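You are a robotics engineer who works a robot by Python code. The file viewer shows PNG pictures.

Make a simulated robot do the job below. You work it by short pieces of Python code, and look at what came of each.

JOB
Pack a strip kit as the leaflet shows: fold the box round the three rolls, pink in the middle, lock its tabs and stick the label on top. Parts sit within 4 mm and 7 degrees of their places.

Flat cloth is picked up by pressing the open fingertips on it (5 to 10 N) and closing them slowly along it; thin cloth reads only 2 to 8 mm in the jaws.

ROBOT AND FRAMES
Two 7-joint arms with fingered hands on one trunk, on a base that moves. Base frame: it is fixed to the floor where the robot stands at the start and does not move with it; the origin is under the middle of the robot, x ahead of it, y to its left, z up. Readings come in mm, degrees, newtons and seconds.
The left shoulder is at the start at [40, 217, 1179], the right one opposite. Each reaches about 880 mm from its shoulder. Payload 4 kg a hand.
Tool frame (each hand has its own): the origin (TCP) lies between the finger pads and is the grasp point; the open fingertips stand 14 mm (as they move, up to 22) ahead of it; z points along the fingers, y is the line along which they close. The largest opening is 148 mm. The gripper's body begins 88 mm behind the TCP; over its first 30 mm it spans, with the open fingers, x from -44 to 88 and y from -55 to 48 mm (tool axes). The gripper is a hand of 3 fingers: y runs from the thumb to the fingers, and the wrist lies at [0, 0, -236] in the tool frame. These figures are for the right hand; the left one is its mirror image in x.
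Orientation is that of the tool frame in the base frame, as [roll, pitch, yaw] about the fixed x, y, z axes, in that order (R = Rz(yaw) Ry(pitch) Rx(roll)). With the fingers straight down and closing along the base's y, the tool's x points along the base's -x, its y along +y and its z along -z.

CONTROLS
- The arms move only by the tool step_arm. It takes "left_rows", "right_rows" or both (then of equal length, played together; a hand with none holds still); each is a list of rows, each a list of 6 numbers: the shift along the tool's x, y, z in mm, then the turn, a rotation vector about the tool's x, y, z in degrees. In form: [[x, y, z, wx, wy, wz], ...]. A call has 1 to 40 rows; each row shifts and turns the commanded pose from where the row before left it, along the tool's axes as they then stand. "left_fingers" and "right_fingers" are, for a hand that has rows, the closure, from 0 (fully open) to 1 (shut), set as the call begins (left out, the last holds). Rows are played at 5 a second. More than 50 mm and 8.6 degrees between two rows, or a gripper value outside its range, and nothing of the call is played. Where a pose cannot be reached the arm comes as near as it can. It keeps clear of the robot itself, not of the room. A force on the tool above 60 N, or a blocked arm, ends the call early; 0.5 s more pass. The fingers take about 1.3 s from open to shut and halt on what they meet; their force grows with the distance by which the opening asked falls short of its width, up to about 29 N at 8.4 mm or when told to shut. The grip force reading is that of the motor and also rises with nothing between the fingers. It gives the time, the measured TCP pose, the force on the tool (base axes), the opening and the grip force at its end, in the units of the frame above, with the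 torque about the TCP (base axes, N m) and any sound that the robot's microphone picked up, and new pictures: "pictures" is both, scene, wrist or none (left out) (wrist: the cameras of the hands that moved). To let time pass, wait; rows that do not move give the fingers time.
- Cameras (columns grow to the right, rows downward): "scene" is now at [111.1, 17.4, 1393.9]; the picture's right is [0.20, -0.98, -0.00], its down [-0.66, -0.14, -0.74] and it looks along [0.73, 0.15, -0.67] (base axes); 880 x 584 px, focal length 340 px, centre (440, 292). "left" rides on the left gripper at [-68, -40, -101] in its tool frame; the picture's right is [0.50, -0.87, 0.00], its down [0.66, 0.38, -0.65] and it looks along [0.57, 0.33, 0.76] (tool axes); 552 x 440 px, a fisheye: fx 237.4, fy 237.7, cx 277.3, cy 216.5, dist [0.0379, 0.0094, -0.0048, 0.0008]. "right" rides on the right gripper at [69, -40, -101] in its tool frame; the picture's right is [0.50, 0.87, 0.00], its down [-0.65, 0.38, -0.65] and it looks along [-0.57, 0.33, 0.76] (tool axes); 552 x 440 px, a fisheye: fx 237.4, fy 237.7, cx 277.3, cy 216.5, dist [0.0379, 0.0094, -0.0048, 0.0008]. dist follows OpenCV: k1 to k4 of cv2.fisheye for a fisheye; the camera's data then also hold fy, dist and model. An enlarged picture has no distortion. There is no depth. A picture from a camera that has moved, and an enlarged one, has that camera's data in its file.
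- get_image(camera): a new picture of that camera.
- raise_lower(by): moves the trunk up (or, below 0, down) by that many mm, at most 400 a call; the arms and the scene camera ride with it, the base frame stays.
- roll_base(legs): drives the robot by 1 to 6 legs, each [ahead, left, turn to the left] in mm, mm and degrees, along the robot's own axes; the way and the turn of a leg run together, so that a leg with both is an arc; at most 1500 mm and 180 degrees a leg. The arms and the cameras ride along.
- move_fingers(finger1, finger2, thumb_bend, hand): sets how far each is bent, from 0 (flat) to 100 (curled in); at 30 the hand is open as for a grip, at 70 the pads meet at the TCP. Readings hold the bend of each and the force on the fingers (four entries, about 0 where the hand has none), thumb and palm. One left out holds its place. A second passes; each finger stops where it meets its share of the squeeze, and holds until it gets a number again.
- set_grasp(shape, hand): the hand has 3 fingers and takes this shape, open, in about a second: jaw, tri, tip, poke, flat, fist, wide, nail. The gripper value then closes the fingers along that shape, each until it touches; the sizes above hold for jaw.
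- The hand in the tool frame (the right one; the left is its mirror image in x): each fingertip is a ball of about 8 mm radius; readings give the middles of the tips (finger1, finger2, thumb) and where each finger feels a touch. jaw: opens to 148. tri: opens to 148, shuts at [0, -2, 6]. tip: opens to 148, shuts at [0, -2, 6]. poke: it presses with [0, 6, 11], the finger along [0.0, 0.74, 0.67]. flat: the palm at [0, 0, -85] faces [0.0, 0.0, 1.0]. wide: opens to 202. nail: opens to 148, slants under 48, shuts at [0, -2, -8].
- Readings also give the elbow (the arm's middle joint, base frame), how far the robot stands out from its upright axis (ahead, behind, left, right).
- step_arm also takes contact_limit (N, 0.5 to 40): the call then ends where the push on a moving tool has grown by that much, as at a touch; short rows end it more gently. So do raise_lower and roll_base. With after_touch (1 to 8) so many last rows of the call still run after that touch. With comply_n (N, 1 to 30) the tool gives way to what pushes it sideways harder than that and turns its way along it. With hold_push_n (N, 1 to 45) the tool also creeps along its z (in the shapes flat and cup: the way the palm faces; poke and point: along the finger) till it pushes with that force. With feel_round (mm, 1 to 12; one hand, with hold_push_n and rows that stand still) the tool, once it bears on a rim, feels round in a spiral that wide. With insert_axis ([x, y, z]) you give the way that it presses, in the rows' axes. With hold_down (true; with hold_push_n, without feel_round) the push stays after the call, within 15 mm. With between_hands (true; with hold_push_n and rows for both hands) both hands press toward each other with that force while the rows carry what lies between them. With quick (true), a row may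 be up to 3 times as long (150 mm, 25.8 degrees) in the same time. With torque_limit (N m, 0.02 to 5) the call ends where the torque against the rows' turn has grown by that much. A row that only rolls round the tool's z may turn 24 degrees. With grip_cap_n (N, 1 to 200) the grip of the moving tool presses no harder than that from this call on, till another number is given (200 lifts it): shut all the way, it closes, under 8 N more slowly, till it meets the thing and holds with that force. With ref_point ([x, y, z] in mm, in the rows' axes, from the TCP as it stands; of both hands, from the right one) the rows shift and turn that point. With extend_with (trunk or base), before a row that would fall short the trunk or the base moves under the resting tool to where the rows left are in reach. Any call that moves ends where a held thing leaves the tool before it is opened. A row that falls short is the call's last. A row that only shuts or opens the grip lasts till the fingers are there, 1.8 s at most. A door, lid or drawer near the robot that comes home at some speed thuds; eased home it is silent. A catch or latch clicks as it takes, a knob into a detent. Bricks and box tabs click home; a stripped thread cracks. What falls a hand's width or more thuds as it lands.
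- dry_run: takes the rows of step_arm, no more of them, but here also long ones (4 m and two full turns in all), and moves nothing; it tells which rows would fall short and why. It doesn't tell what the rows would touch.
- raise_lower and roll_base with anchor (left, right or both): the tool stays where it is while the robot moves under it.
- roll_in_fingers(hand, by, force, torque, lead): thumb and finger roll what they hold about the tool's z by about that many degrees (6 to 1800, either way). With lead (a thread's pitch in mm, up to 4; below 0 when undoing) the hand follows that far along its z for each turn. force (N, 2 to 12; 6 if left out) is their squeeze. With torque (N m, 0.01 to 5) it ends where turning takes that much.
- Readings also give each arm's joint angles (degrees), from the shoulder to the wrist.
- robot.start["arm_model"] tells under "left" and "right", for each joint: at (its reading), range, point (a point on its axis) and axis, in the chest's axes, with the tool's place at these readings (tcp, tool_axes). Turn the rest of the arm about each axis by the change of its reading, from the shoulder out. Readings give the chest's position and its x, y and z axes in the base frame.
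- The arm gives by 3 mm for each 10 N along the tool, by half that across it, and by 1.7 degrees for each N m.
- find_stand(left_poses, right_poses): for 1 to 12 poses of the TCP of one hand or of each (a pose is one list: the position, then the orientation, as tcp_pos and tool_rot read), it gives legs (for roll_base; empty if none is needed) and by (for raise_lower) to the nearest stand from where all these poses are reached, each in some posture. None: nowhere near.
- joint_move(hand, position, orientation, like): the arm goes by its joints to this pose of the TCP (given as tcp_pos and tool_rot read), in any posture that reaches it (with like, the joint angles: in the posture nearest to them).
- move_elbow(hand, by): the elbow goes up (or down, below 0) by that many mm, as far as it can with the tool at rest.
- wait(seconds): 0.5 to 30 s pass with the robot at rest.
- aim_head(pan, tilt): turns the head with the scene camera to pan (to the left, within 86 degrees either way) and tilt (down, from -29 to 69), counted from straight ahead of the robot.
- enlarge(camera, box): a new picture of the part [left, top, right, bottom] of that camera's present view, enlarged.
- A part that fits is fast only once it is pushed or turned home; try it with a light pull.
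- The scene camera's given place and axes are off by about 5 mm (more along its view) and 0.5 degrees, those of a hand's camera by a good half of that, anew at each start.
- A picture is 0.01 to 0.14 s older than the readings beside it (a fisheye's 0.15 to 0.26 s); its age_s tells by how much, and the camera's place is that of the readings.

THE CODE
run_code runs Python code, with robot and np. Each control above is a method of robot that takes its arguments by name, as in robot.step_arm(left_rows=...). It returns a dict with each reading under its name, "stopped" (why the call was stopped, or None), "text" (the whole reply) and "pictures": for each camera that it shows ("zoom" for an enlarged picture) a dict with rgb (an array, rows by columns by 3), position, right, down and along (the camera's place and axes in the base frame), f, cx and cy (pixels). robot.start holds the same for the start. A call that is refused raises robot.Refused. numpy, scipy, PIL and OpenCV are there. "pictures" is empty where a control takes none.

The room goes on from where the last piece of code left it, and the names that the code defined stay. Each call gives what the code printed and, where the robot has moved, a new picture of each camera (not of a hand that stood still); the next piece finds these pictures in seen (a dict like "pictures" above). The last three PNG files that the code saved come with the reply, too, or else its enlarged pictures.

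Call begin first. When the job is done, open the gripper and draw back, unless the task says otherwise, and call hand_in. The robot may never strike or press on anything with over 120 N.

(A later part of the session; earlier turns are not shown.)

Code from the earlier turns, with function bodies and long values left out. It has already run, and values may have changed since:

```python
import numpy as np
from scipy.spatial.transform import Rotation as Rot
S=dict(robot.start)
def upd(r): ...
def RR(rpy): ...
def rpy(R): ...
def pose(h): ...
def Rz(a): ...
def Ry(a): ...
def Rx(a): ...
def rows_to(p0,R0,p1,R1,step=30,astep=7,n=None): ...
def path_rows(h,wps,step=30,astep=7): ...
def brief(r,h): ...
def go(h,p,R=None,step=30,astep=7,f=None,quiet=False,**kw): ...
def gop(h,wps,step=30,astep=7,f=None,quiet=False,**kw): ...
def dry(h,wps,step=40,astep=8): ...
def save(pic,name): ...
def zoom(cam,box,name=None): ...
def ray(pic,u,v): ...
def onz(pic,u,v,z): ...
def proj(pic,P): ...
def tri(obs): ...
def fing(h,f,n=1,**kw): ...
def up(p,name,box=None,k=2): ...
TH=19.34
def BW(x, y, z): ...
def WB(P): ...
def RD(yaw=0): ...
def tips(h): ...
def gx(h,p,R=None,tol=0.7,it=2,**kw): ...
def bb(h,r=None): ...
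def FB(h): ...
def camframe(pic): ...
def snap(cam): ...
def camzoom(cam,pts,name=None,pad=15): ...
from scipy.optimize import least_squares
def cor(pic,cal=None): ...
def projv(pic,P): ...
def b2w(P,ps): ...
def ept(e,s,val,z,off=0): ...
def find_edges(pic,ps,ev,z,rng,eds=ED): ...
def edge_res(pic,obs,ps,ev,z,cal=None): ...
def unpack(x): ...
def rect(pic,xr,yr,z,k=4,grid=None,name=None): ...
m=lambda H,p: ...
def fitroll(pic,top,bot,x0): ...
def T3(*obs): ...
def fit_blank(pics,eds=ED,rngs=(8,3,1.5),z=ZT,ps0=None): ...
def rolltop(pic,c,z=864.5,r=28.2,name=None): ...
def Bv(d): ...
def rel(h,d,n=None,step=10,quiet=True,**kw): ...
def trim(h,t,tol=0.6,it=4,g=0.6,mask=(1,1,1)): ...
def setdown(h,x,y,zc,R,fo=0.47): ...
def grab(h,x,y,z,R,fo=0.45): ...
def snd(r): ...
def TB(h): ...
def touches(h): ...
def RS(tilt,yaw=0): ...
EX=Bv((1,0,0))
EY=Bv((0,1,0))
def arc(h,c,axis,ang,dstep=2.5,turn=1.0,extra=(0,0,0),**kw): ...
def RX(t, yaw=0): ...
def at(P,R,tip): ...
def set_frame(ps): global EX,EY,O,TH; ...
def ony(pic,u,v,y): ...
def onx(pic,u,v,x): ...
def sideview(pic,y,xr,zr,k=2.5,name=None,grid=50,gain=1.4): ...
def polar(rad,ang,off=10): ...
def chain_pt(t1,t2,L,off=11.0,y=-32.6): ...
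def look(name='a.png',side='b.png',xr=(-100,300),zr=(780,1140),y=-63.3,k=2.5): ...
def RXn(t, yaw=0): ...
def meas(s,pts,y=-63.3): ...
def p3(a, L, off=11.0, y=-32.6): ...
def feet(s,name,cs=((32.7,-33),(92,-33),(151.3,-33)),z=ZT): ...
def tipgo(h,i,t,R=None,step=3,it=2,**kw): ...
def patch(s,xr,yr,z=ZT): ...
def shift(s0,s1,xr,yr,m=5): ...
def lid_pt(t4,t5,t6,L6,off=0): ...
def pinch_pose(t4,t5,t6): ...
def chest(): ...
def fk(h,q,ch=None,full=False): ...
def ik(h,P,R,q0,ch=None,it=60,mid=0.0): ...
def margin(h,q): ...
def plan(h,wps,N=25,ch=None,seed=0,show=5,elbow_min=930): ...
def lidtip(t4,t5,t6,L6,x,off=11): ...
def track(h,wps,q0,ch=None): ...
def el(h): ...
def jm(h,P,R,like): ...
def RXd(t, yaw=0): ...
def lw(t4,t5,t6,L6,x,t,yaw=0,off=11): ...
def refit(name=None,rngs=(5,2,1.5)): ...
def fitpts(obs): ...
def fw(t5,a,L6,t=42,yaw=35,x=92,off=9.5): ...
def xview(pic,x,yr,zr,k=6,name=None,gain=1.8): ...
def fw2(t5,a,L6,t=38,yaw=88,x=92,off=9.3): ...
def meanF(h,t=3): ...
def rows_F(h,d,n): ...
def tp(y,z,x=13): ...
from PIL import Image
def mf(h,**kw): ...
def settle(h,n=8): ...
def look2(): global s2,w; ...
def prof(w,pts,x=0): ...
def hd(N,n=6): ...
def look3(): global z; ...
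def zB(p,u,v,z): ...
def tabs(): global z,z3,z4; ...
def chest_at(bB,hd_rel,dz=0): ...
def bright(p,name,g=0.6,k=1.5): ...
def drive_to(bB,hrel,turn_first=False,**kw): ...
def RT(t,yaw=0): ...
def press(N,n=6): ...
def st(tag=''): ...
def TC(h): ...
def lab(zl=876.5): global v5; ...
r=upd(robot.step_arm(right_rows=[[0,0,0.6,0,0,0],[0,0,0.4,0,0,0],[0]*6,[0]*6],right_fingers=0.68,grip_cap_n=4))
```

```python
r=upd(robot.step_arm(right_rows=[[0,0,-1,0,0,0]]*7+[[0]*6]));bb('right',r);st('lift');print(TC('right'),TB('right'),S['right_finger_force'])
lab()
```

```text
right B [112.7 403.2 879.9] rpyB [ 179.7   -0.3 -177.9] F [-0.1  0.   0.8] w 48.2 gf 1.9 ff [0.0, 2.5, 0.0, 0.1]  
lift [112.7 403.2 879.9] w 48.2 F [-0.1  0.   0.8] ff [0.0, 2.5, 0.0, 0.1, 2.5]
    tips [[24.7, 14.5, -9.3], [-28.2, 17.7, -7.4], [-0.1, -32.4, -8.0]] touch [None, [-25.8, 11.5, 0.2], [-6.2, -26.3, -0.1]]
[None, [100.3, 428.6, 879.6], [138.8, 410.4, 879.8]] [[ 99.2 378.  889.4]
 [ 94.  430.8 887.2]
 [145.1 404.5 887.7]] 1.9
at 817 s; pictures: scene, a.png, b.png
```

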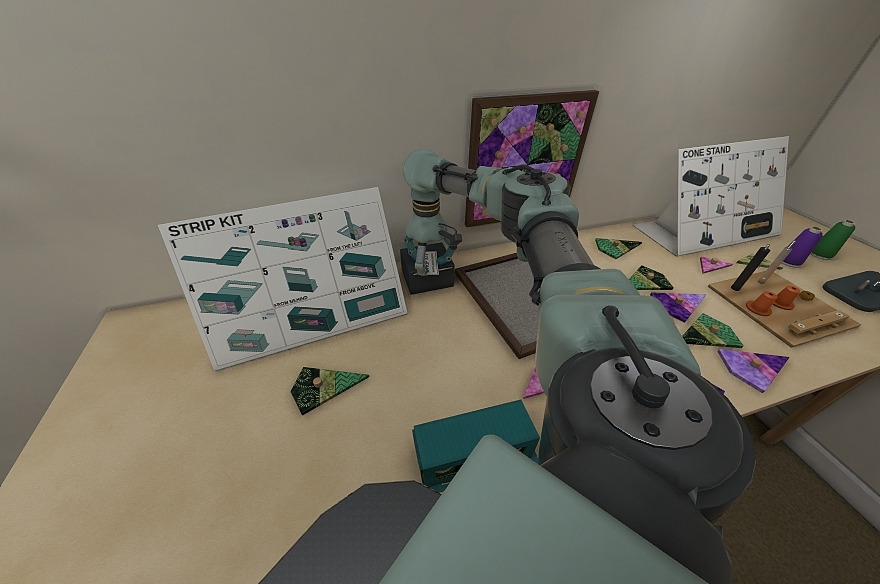

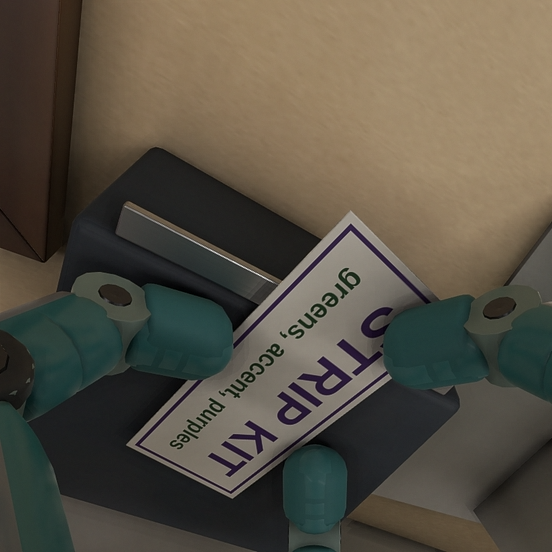

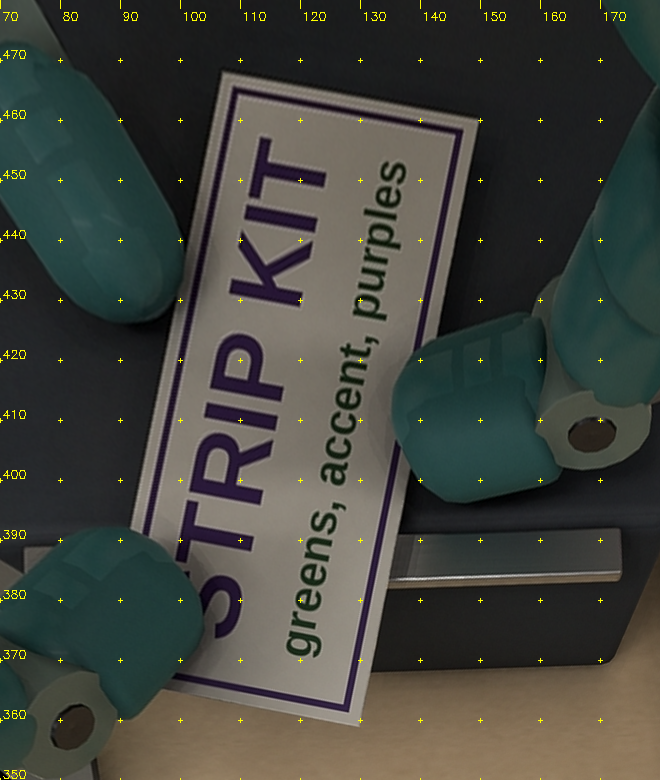

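```python
def handzoom(name=None):
    pic=snap('right');z=zoom('right',[165,60,405,290],name);z['cam']='right';z['Rm']=pic['Rm'];return z
h0=handzoom('c.png')
r=upd(robot.step_arm(right_rows=[[0,0,-1.5,0,0,0]]*5));bb('right',r)
r=upd(robot.wait(seconds=6));st('wait');print(snd(r))
h1=handzoom('d.png')
Image.fromarray(np.clip(128+2*(h1['rgb'].astype(int)-h0['rgb']),0,255).astype(np.uint8)).save('e.png')
```

```text
right B [112.8 401.2 886.6] rpyB [ 179.7   -0.3 -177.9] F [ 0.9 -0.   0.1] w 48.2 gf 2.3 ff [0.0, 2.4, 0.0, 0.0]  
wait [113.2 401.  886.4] w 48.2 F [-0.1  0.3  0.2] ff [0.0, 2.4, 0.1, 0.0, 2.4]
    tips [[24.7, 14.5, -9.3], [-28.2, 17.7, -7.4], [-0.1, -32.4, -8.0]] touch [None, [-26.0, 10.9, 0.9], [-3.7, -27.0, -0.1]]
at 825 s; pictures: scene, right, c.png, d.png, e.png
```

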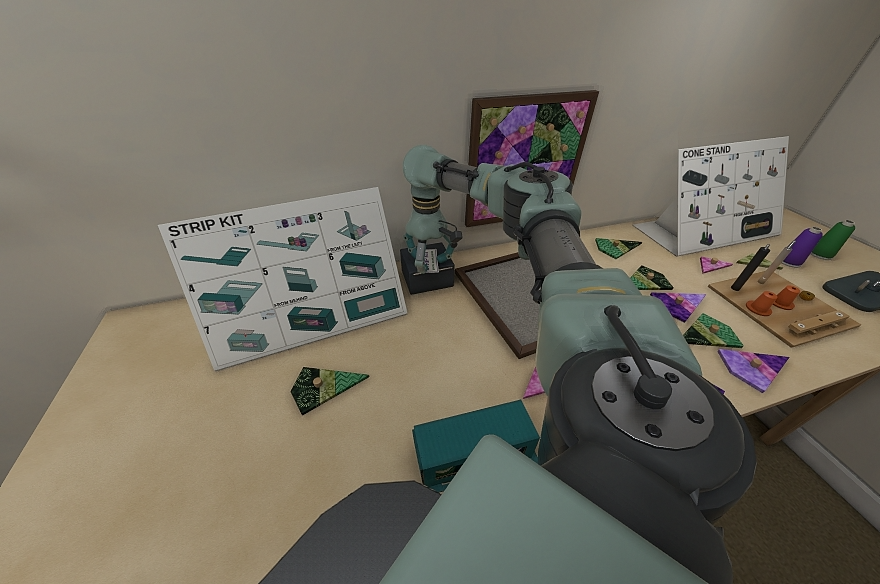

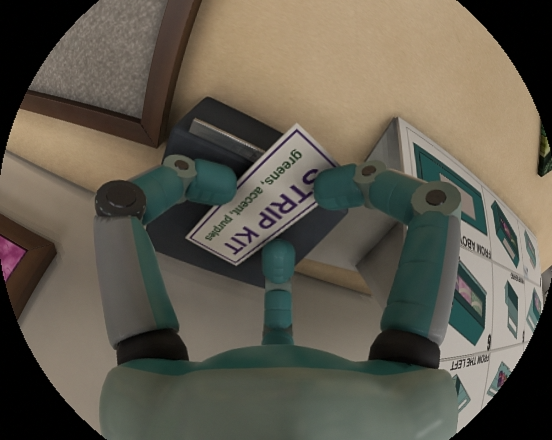

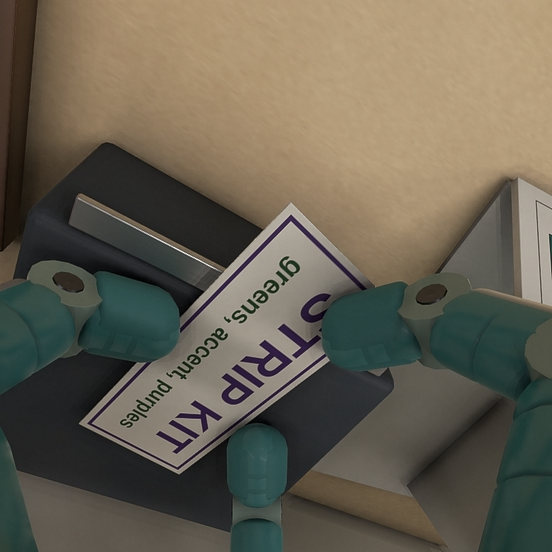

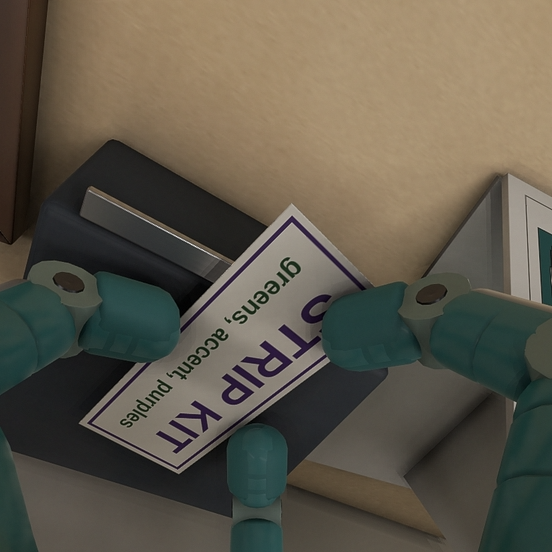

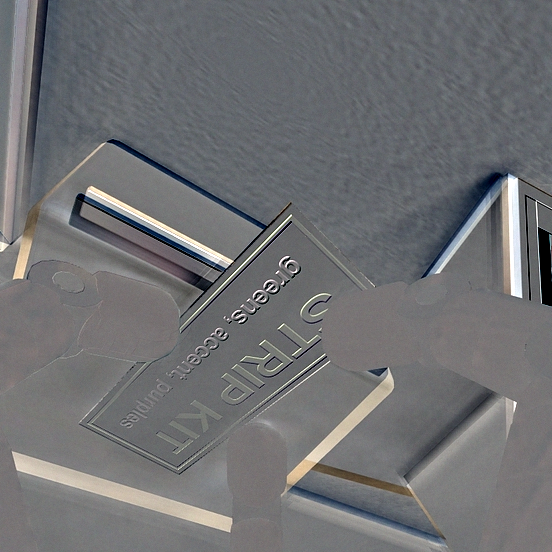

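```python
r=upd(robot.step_arm(right_rows=[[-10,0,0,0,0,0],[10,0,0,0,0,0],[0,-10,0,0,0,3],[0,10,0,0,0,-3],[0,0,-8,0,0,0],[0,0,8,0,0,0]]));bb('right',r)
r=upd(robot.wait(seconds=15));st('wait');print(snd(r))
h2=handzoom('d.png')
Image.fromarray(np.clip(128+2*(h2['rgb'].astype(int)-h1['rgb']),0,255).astype(np.uint8)).save('e.png')
```

```text
right B [111.4 402.7 888.1] rpyB [ 179.9   -0.3 -178.1] F [ 1.2 -0.7  0. ] w 48.2 gf 1.7 ff [0.0, 2.4, 0.0, 0.0]  
wait [111.5 402.7 887.7] w 48.2 F [-0.4  0.1  0. ] ff [0.0, 2.5, 0.0, 0.1, 2.5]
    tips [[24.7, 14.5, -9.3], [-28.2, 17.7, -7.4], [-0.1, -32.4, -8.0]] touch [None, [-26.9, 10.7, 0.7], [-5.0, -27.1, 0.7]]
at 841 s; pictures: scene, d.png, e.png
```

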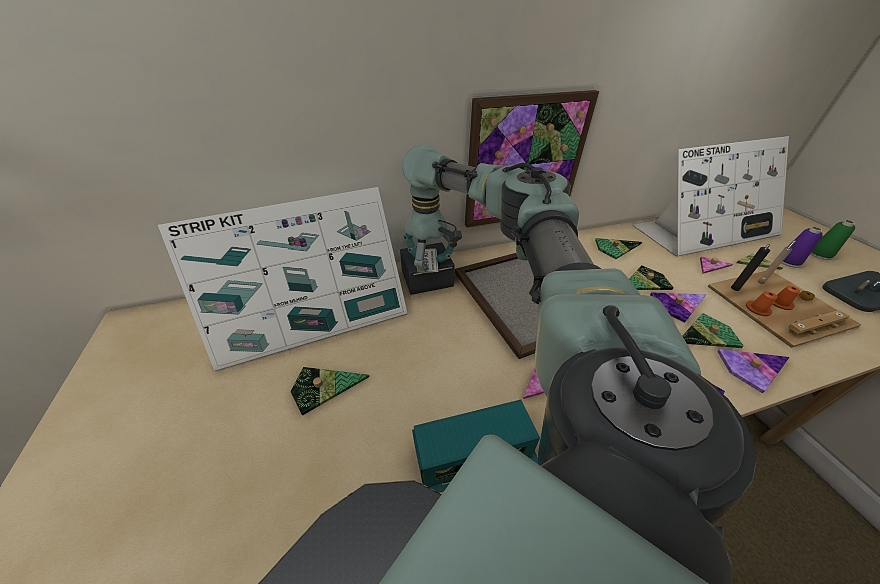

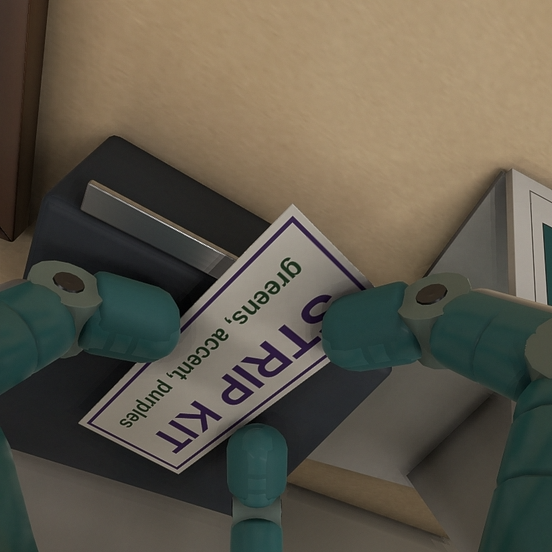

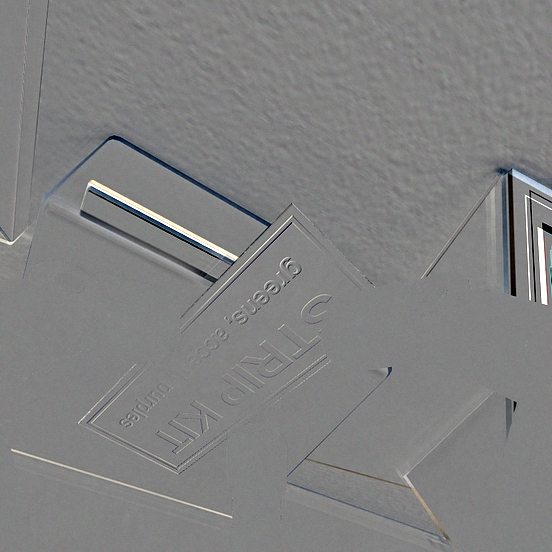

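```python
wps=[(BW(112,390,900),RD(2)),(BW(115,300,900),RD(-5)),(BW(105,140,900),RD(-45))]
dry('right',wps)
r=gop('right',wps,step=12,astep=3,quiet=True);bb('right',r);el('right')
h3=handzoom('d.png')
```

```text
every row is in reach
right fingertips at the last pose, as now bent (base frame): [[764.0, -49.0, 908.0], [813.0, -68.0, 907.0], [768.0, -102.0, 907.0]]
right B [105.6 140.7 898.1] rpyB [180.    0.1 135.2] F [-0.6  0.4 -0.5] w 47.9 gf 2.0 ff [0.0, 1.6, 0.0, 0.1]  
right elbow [ 372.7   54.9 1170.8] [84.7, 87.6, -93.8, 128.5, 114.6, -99.7, 64.3]
at 847 s; pictures: scene, right, d.png
```

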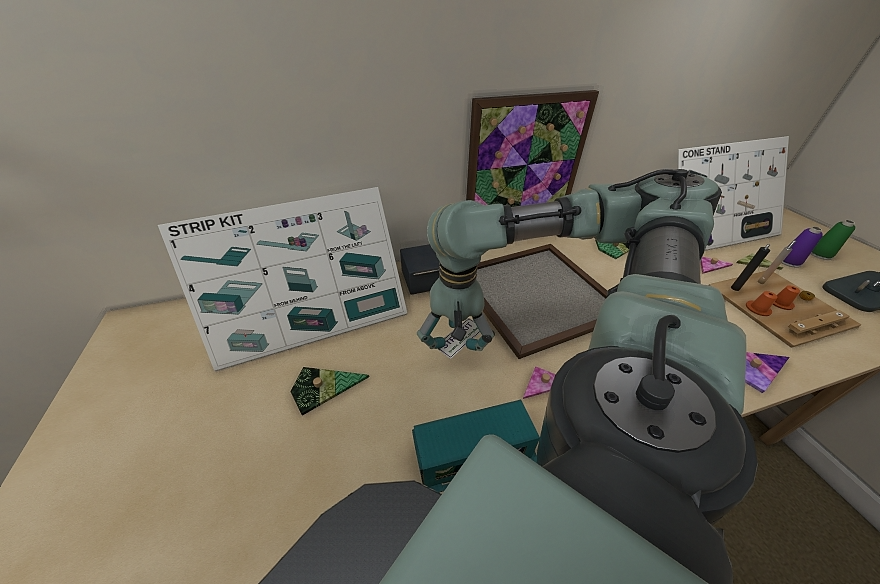

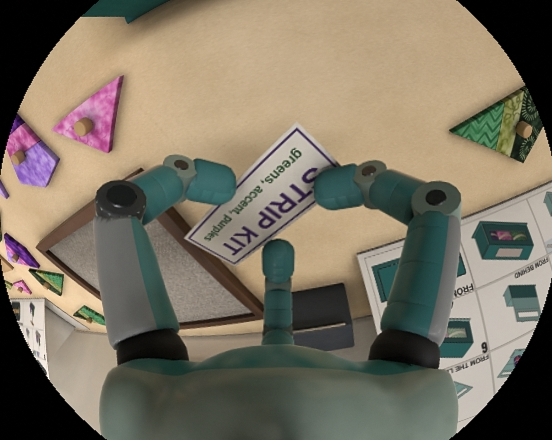

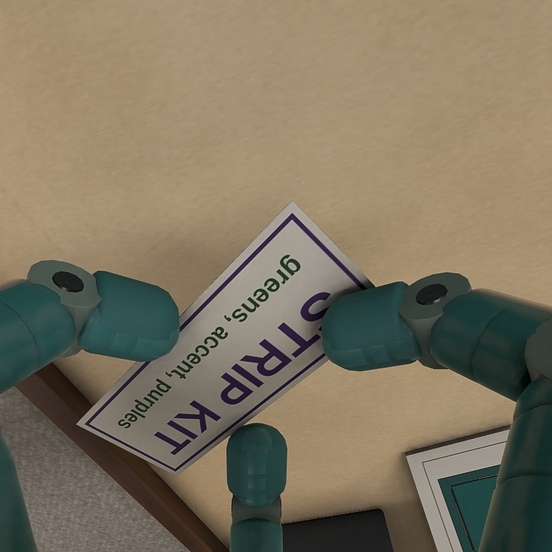

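```python
r=drive_to((-30,-520),12,anchor='right');bb('right',r);el('right')
r=upd(robot.aim_head(pan=-22,tilt=50))
h3=handzoom('d.png');st()
```

```text
[[-131.17534598487035, 92.21670197086925, 0], [0, 0, -25.510411032795517]]
None  [ -34.4 -521.     0. ] 11.71041103279552
right B [108.6 140.7 898.1] rpyB [179.7   0.1 134.7] F [-0.6  0.3  0.1] w 47.9 gf 1.7 ff [0.0, 1.3, 0.0, 0.0]  
right elbow [ 275.7  -94.7 1159.5] [86.3, 32.8, -91.5, 63.5, 120.5, -102.6, 29.8]
 [108.2 140.7 898.4] w 47.9 F [ 0.5 -1.2 -1. ] ff [0.0, 1.5, 0.0, 0.0, 1.4]
    tips [[24.7, 14.5, -9.3], [-27.5, 15.3, -8.0], [-0.1, -32.4, -8.0]] touch [None, [-25.8, 10.1, -0.1], [-4.9, -27.6, 0.0]]
at 856 s; pictures: scene, left, d.png
```

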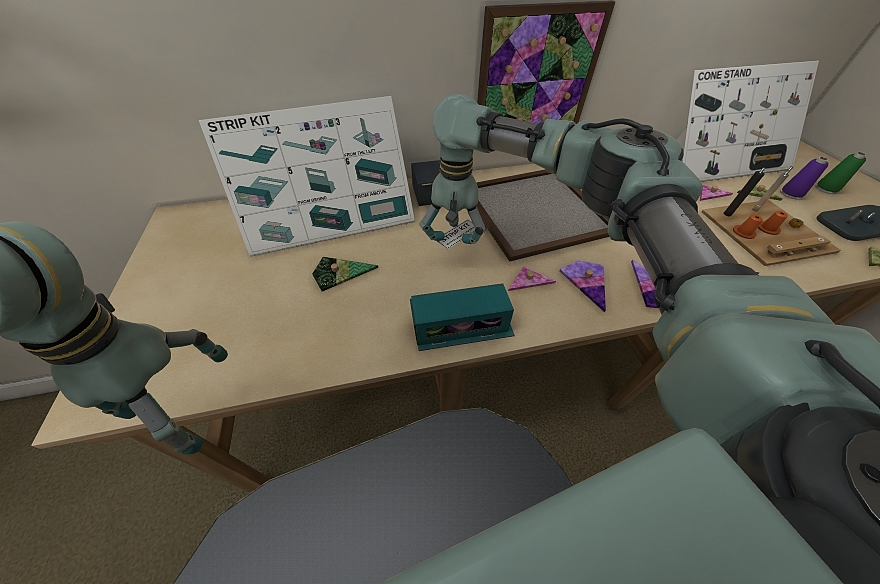

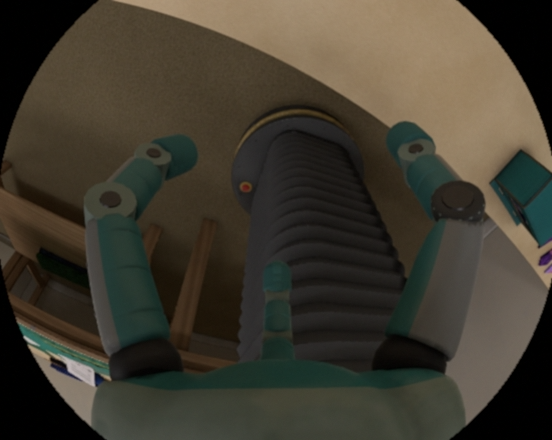

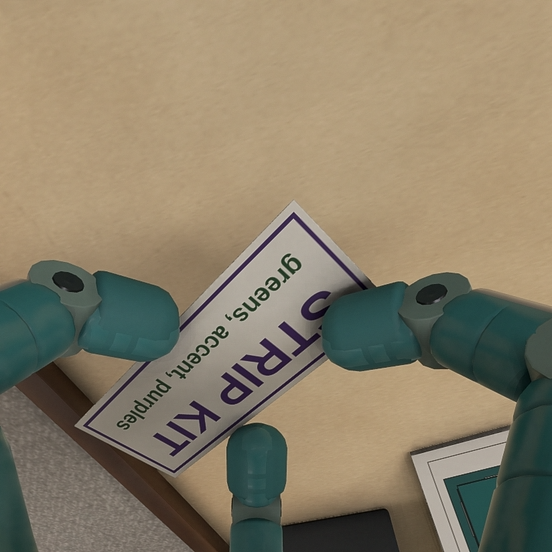

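```python
LL,LW=100.0,41.7
# label frame: x from S end to T end, y towards text top (left edge on the dispenser), z up
LC={'nearR':(-LL/2,-LW/2,0),'nearL':(-LL/2,LW/2,0),'farR':(LL/2,-LW/2,0),'farL':(LL/2,LW/2,0)}
def labfit(obs,x0,zprior=None):
    def f(x):
        Rl=Rot.from_euler('xyz',x[3:],degrees=True).as_matrix();res=[]
        for p,nm,uv in obs:
            P=x[:3]+Rl@np.array(LC[nm]);W=b2w([P],np.zeros(3))
            res+=list((projv(cor(p),W)[0]-uv)*np.linalg.norm(W[0]-p['position'])/p['f'])
        if zprior is not None: res.append((x[2]-zprior)*0.5);res.append(x[3]*0.2)
        return np.array(res)
    s_=least_squares(f,x0);print('label',np.round(s_.x,1),'res',np.round(s_.fun,1));return s_.x
xl=labfit([(h3,'nearR',(294,200)),(h3,'farR',(74,426)),(h3,'farL',(175,477))],[115,140,898,0,0,30],zprior=898.4)
p,R=pose('right');Lt=R.T@(BW(*xl[:3])-p);print('label centre in tool',Lt)
yawoff=xl[5]-(rpy(Rz(-TH)@R)[2]-180);print(yawoff)
sz=camzoom('scene',[BW(50,90,890),BW(170,190,905)],'a.png',pad=4)
```

```text
label [121.5 140.3 898.5  -0.7  -2.3  30.5] res [-0.  -0.   0.1 -0.  -0.1  0.   0.  -0.1]
label centre in tool [-9.1 -9.6 -0.1]
75.77478837377015
at 856 s; pictures: a.png
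```

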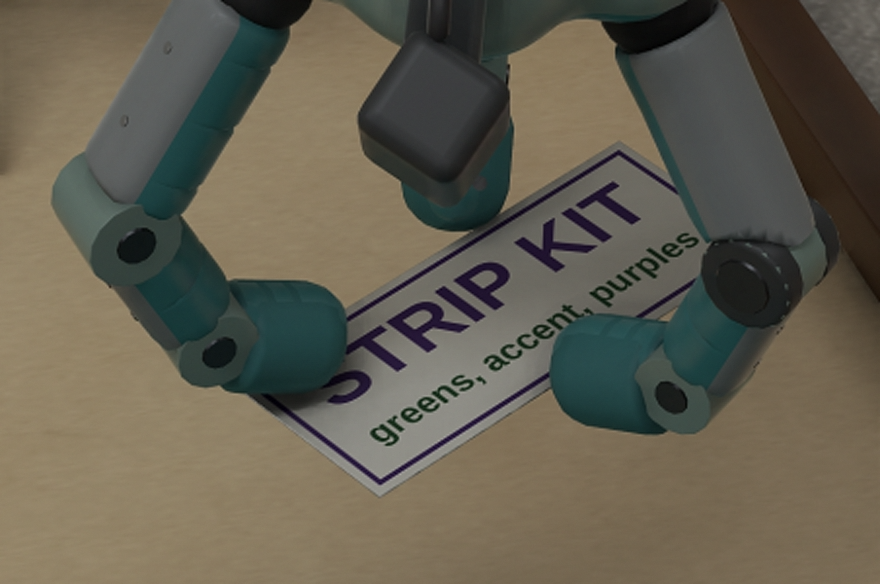

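```python
Rp=RD(-75.8)
P1,_=at((92.3,-32.5,893),Rp,Lt)
wps=[(P1+Bv((0,60,6)),Rp),(P1,Rp)]
dry('right',wps)
r=gop('right',wps,step=12,astep=3,quiet=True);bb('right',r);el('right');st()
TOP=[BW(-8,-72,876),BW(192,-72,876),BW(192,8,876),BW(-8,8,876)]
def views():
    global sz,hz,hw
    sz=camzoom('scene',TOP+[BW(92,-33,900)],'a.png',pad=2)
    hz=handzoom('b.png')
    hw=snap('right')
views()
```

```text
every row is in reach
right fingertips at the last pose, as now bent (base frame): [[615.0, -83.0, 901.0], [646.0, -125.0, 900.0], [591.0, -131.0, 900.0]]
right B [ 79.9 -27.5 893.1] rpyB [-179.8    0.1  104.4] F [-0.5  0.   0.3] w 47.9 gf 1.5 ff [0.1, 1.7, 0.0, 0.0]  
right elbow [ 339.7 -116.9 1186.7] [92.7, 43.8, -103.2, 110.2, 116.1, -94.2, 92.1]
 [ 79.9 -27.5 893.1] w 47.9 F [-0.5  0.   0.3] ff [0.1, 1.7, 0.0, 0.0, 1.7]
    tips [[25.8, 14.9, -8.4], [-28.4, 16.6, -7.7], [-0.1, -32.4, -8.0]] touch [None, [-26.3, 11.6, -0.3], [-4.8, -27.1, -1.3]]
at 859 s; pictures: scene, right, a.png, b.png
```

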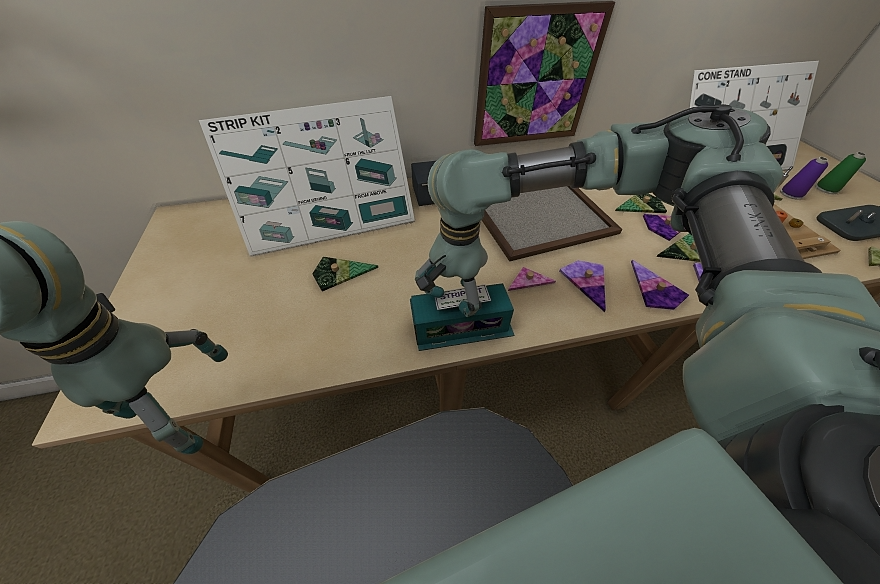

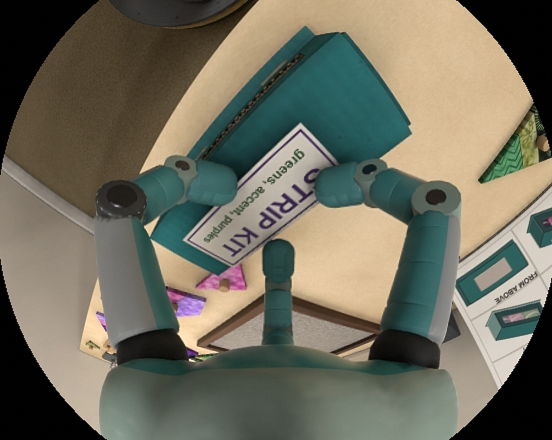

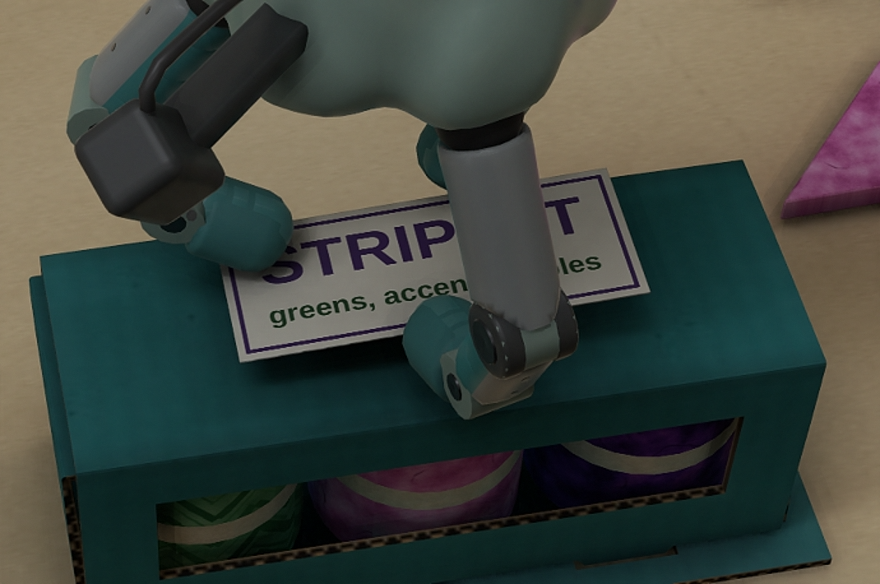

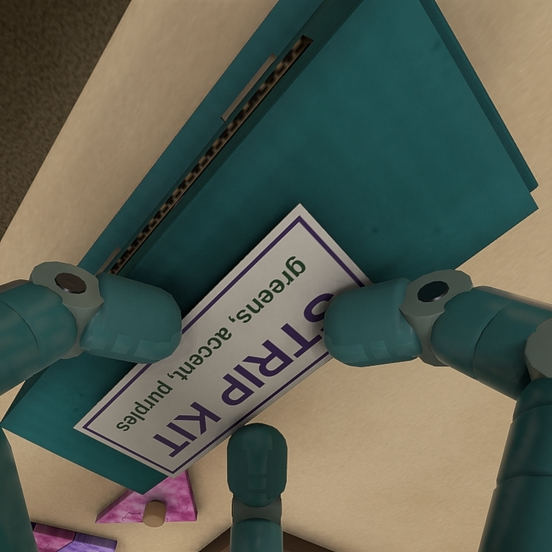

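```python
for nm,a,b in (('BL',(41,256),(538,208)),('BR',(743,160),(145,494)),('FR',(826,363),(2,423))):
    print(nm,T3((sz,*a),(hz,*b)),zB(sz,*a,876),zB(hz,*b,876))
print('FL',zB(sz,77,473,876))
oh=[(hz,'nearR',(301,203)),(hz,'farR',(73,429)),(hz,'farL',(173,479))];os_=[(sz,'nearR',(240,362)),(sz,'farR',(650,292)),(sz,'farL',(607,169))]
x0=[92,-33,893,0,0,0]
xa=labfit(oh,x0,893.5);xb=labfit(os_,x0,893.5);xc=labfit(oh+os_,x0)
```

```text
BL (array([ -0. ,  -2.2, 879.7]), array([0.4, 0.4])) [ -0.    1.4 876. ] [ -0.6  -0.  876. ]
BR (array([184.3,   0.7, 875.2]), array([0.7, 0.7])) [184.2   1.1 876. ] [182.5  -0.7 876. ]
FR (array([183.5, -67.9, 876.2]), array([1.3, 1.3])) [184.4 -66.4 876. ] [182.1 -68.8 876. ]
FL [ -0.1 -66.1 876. ]
label [ 91.2 -31.9 893.4  -2.1  -3.3  -1. ] res [-0.   0.  -0.1 -0.2  0.1  0.2 -0.  -0.4]
label [ 91.8 -31.8 893.4  -2.1  -3.2  -0.8] res [-0.1 -0.   0.2  0.2 -0.1 -0.2 -0.1 -0.4]
label [ 91.7 -31.6 892.8  -2.7  -3.8  -1.1] res [-0.2  0.4 -0.   0.2  0.1  0.1 -0.4  0.2 -0.   0.2 -0.1  0.1]
at 859 s; pictures: none, as the robot has not moved
```

```python
def movelab(x,tgt,**kw):
    p,R=pose('right');Rl=Rot.from_euler('xyz',x[3:],degrees=True).as_matrix()
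    Bm=np.c_[EX,EY,[0,0,1]]
    dR=Bm@Rl.T@Bm.T
    c=BW(*x[:3]);p1=BW(*tgt)+dR@(p-c)
    return go('right',p1,dR@R,step=3,astep=1,quiet=True,**kw)
r=movelab(np.array([91.6,-31.2,893.4,-1.8,-3.2,-0.9]),(92.2,-32.7,881.5));bb('right',r);st()
views()
```

```text
right B [ 80.5 -28.1 882. ] rpyB [177.5  -2.6 105. ] F [ 0.2  0.  -0.3] w 47.9 gf 1.5 ff [0.0, 1.7, 0.0, 0.0]  
 [ 80.5 -28.1 882. ] w 47.9 F [ 0.2  0.  -0.3] ff [0.0, 1.7, 0.0, 0.0, 1.7]
    tips [[25.8, 14.9, -8.4], [-27.2, 17.9, -8.2], [-0.1, -32.4, -8.0]] touch [None, [-25.7, 11.2, -0.4], [-5.1, -26.9, -1.2]]
at 860 s; pictures: scene, right, a.png, b.png
```

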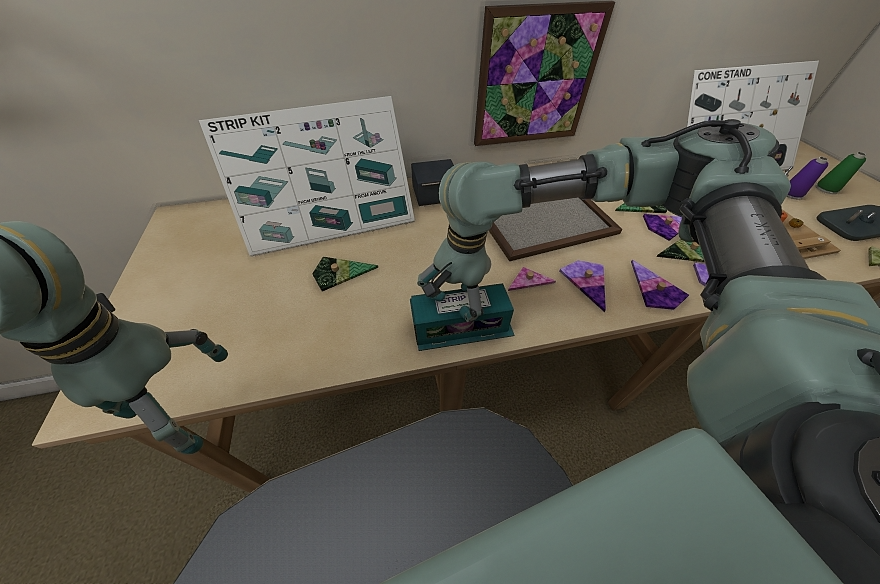

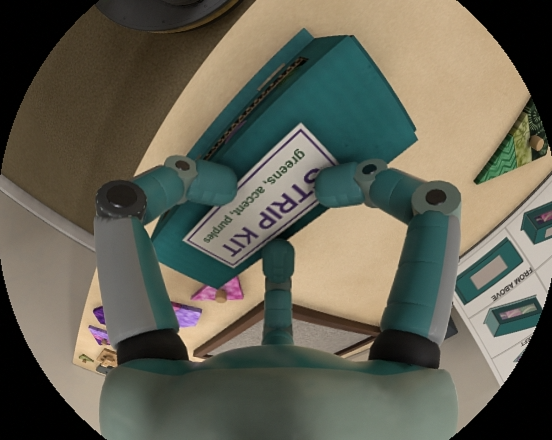

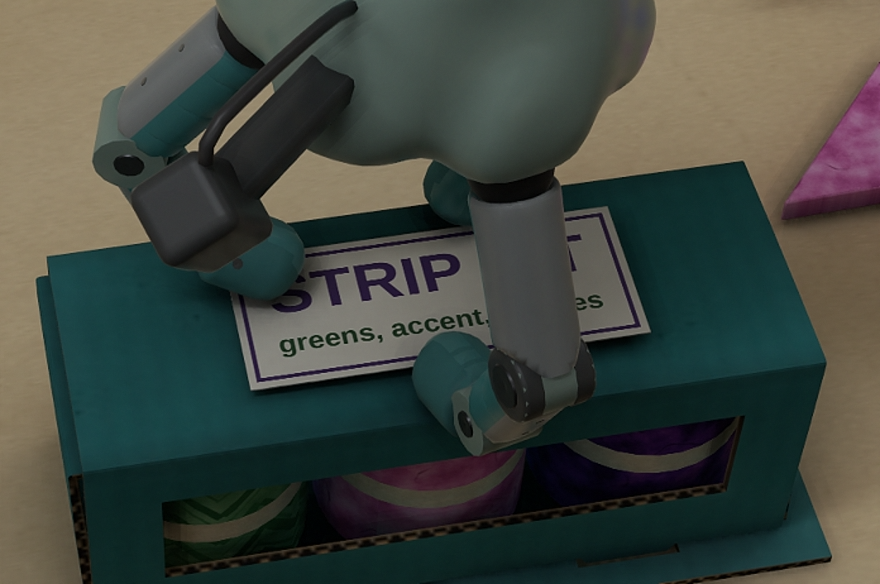

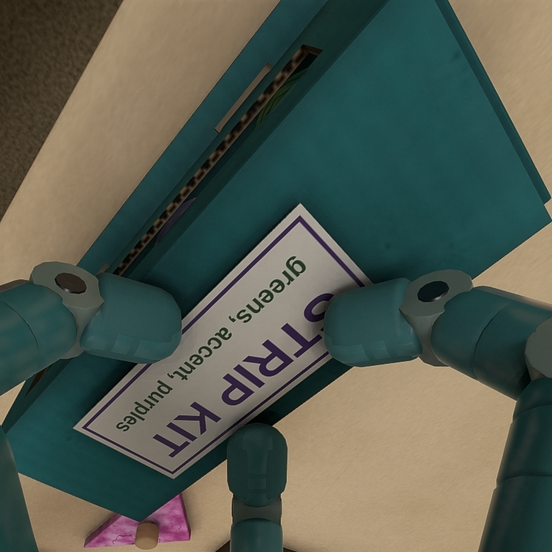

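```python
cs={'BL':(48,256),'BR':(745,161),'FR':(826,362),'FL':(82,472)}
Pl=np.array([zB(sz,*a,876) for a in cs.values()]);print(Pl,Pl.mean(0))
for zz in (876,877): print([zB(hz,*b,zz) for b in ((551,221),(139,520),(5,433))])
oh=[(hz,'nearR',(301,203)),(hz,'farR',(73,429)),(hz,'farL',(173,479))];os_=[(sz,'nearR',(250,390)),(sz,'farR',(651,332)),(sz,'farL',(608,206))]
x0=[92,-33,882,0,0,0]
xa=labfit(oh,x0,882.3);xb=labfit(os_,x0,882.3);xc=labfit(oh+os_,x0)
```

```text
[[  0.2   1.6 876. ]
 [184.8   1.1 876. ]
 [184.6 -66.2 876. ]
 [ -0.3 -66.1 876. ]] [ 92.3 -32.4 876. ]
[array([  1. ,   0.1, 876. ]), array([180.9,  -2.4, 876. ]), array([166. , -68.2, 876. ])]
[array([  1.3,  -0.7, 877. ]), array([179.5,  -3.2, 877. ]), array([164.8, -68.4, 877. ])]
label [ 93.1 -33.1 882.2  -0.6   0.5  -0.3] res [-0.   0.1 -0.2 -0.1  0.2  0.1 -0.1 -0.1]
label [ 92.8 -33.4 882.2  -0.4  -0.5  -0.5] res [-0.1 -0.   0.1  0.1 -0.1 -0.  -0.  -0.1]
label [ 93.1 -32.7 881.2  -0.8  -0.6  -0.6] res [ 0.2 -0.2 -0.  -0.   0.2  0.2  0.1 -0.   0.2  0.   0.1  0.2]
at 860 s; pictures: none, as the robot has not moved
```

```python
r=rel('right',(-0.4,0,-7),n=10,contact_limit=2.5);bb('right',r);st();print(TC('right'))
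views()
```

```text
right B [ 81.2 -26.8 878.2] rpyB [177.5  -2.6 105. ] F [-0.8 -0.   2. ] w 47.9 gf 2.2 ff [0.0, 2.4, 0.0, 0.1] STOP stopped in row 8 (right hand): the force on the tool changed by as much as was asked; the commanded pose now lies on the row's line, as far along as the tool got 
 [ 81.2 -26.8 878.2] w 47.9 F [-0.8 -0.   2. ] ff [0.0, 2.4, 0.0, 0.1, 2.7]
    tips [[25.8, 14.9, -8.4], [-27.2, 17.9, -8.2], [-0.1, -32.4, -8.0]] touch [None, [-25.3, 11.0, 0.0], [-4.3, -27.6, -1.0]]
[None, [102.8, -9.6, 877.5], [92.5, -52.3, 877.8]]
at 863 s; pictures: scene, right, a.png, b.png
```

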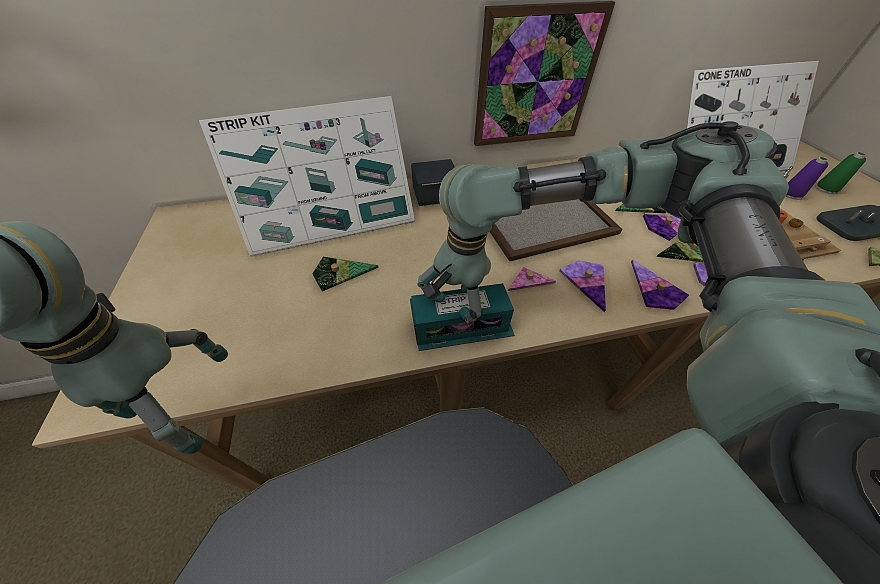

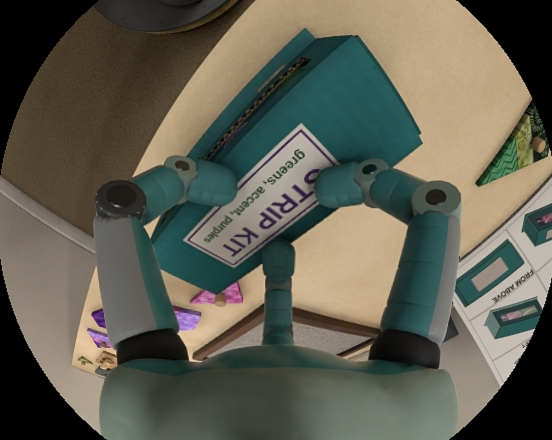

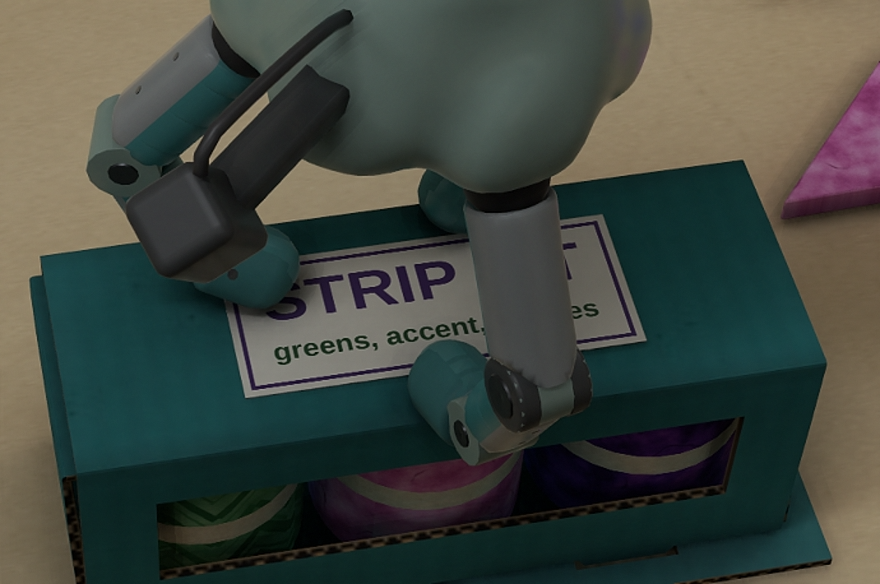

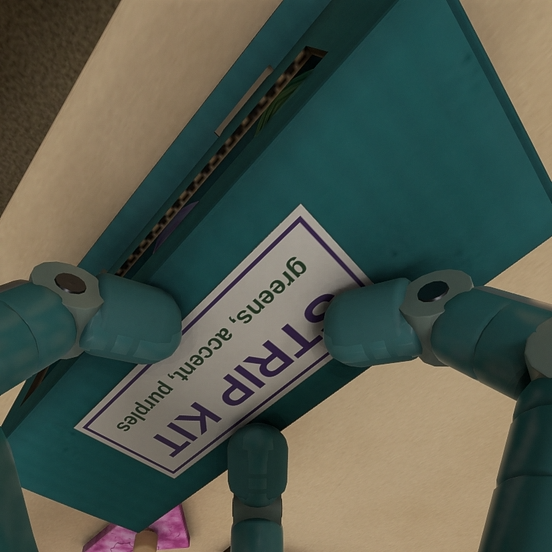

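```python
cs={'BL':(41,256),'BR':(743,160),'FR':(826,363),'FL':(77,473)}
Pl=np.array([zB(sz,*a,876) for a in cs.values()]);c0=Pl.mean(0);print(c0)
q=[zB(sz,*a,876.8) for a in ((245,398),(647,341),(603,214))];cl=(q[0]+q[2])/2;print(q,cl,cl-c0)
if np.abs((cl-c0)[:2]).max()<1.5:
    r=upd(robot.step_arm(right_rows=[[0,0,-0.7,0,0,0],[0,0,-0.7,0,0,0],[0]*6],right_fingers=0.645));bb('right',r);st()
    r=rel('right',(0,0,12),n=4);bb('right',r)
    views()
```

```text
[ 92.2 -32.5 876. ]
[array([ 42.7, -52.1, 876.8]), array([142.9, -52.6, 876.8]), array([143.2, -11. , 876.8])] [ 92.9 -31.5 876.8] [0.8 0.9 0.8]
right B [ 81.9 -27.9 879.6] rpyB [177.5  -2.4 105. ] F [-0.1 -0.4  2.3] w 50.9 gf 0.0 ff [0.0, 2.3, 0.1, 0.1]  
 [ 81.9 -27.9 879.6] w 50.9 F [-0.1 -0.4  2.3] ff [0.0, 2.3, 0.1, 0.1, 0.4]
    tips [[27.8, 15.5, -6.9], [-29.1, 17.6, -6.5], [0.2, -33.3, -6.4]] touch [None, [-27.0, 11.6, 2.8], [-5.0, -29.5, 0.5]]
right B [ 81.9 -28.4 891.6] rpyB [177.5  -2.6 104.9] F [-0.2 -0.7  0.6] w 52.3 gf 0.0 ff [0.1, 0.0, 0.1, 0.0]
at 865 s; pictures: scene, right, a.png, b.png
```

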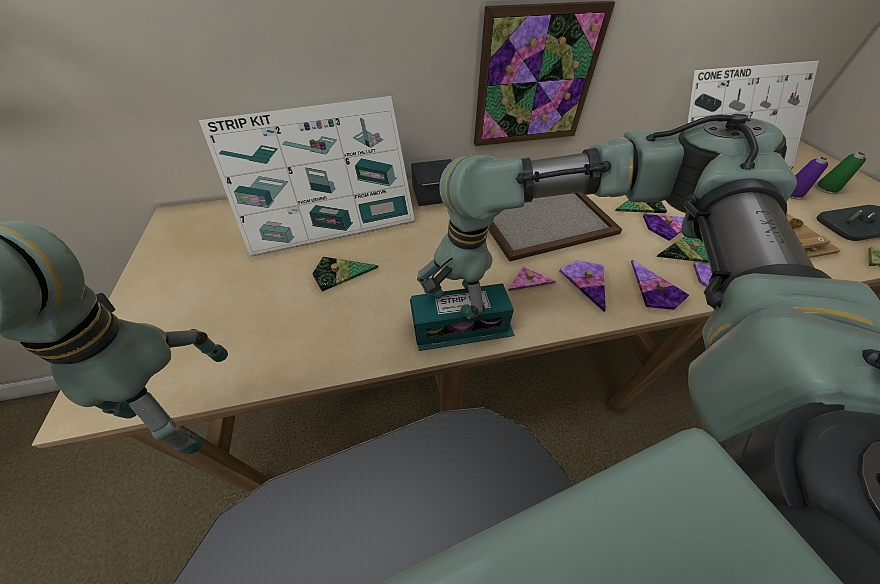

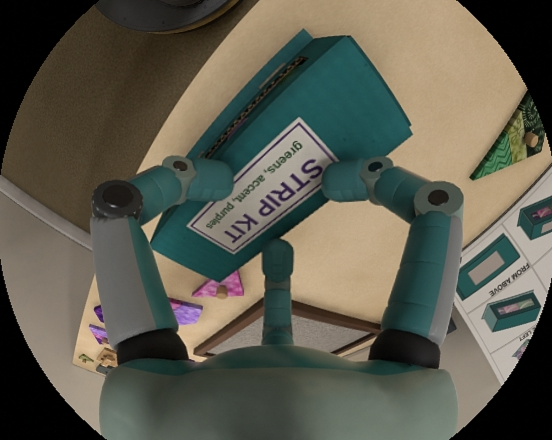

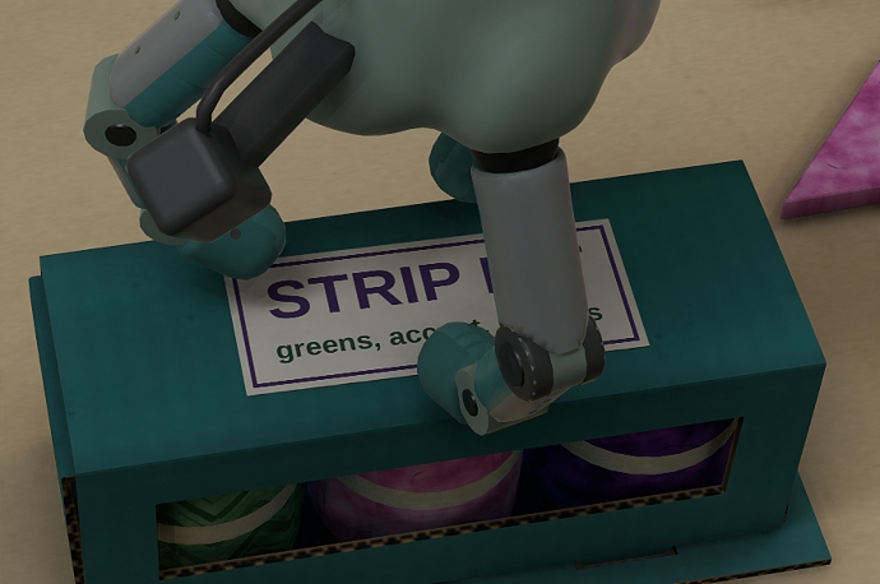

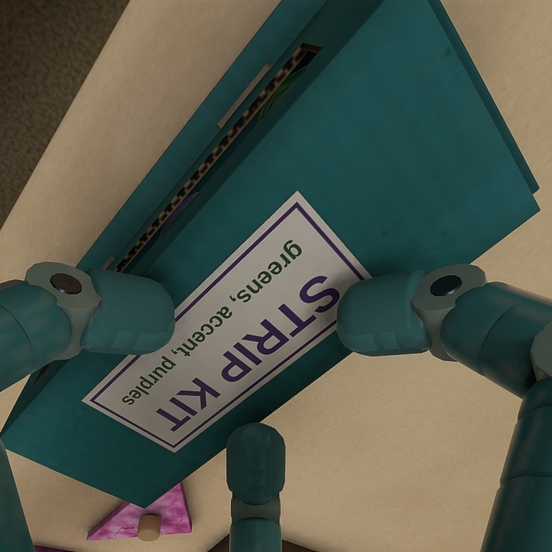

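```python
q=[zB(sz,*a,876.6) for a in ((248,395),(650,346),(608,219))];cl=(q[0]+q[2])/2;print(q,cl,cl-c0,np.degrees(np.arctan2(*(q[1]-q[0])[1::-1])))
im=rect(sz,(-10,195),(-75,10),876.3,k=5,grid=10);Image.fromarray(np.clip((im/255.)**0.7*255,0,255).astype(np.uint8)).save('a.png')
im=rect(hz,(-10,195),(-75,10),876.8,k=5,grid=10);Image.fromarray(np.clip((im/255.)**0.7*255,0,255).astype(np.uint8)).save('b.png')
```

```text
[array([ 43.7, -51.1, 876.6]), array([143.3, -54. , 876.6]), array([144.1, -12.6, 876.6])] [ 93.9 -31.9 876.6] [1.7 0.6 0.6] -1.6723660225663994
at 865 s; pictures: a.png, b.png
```

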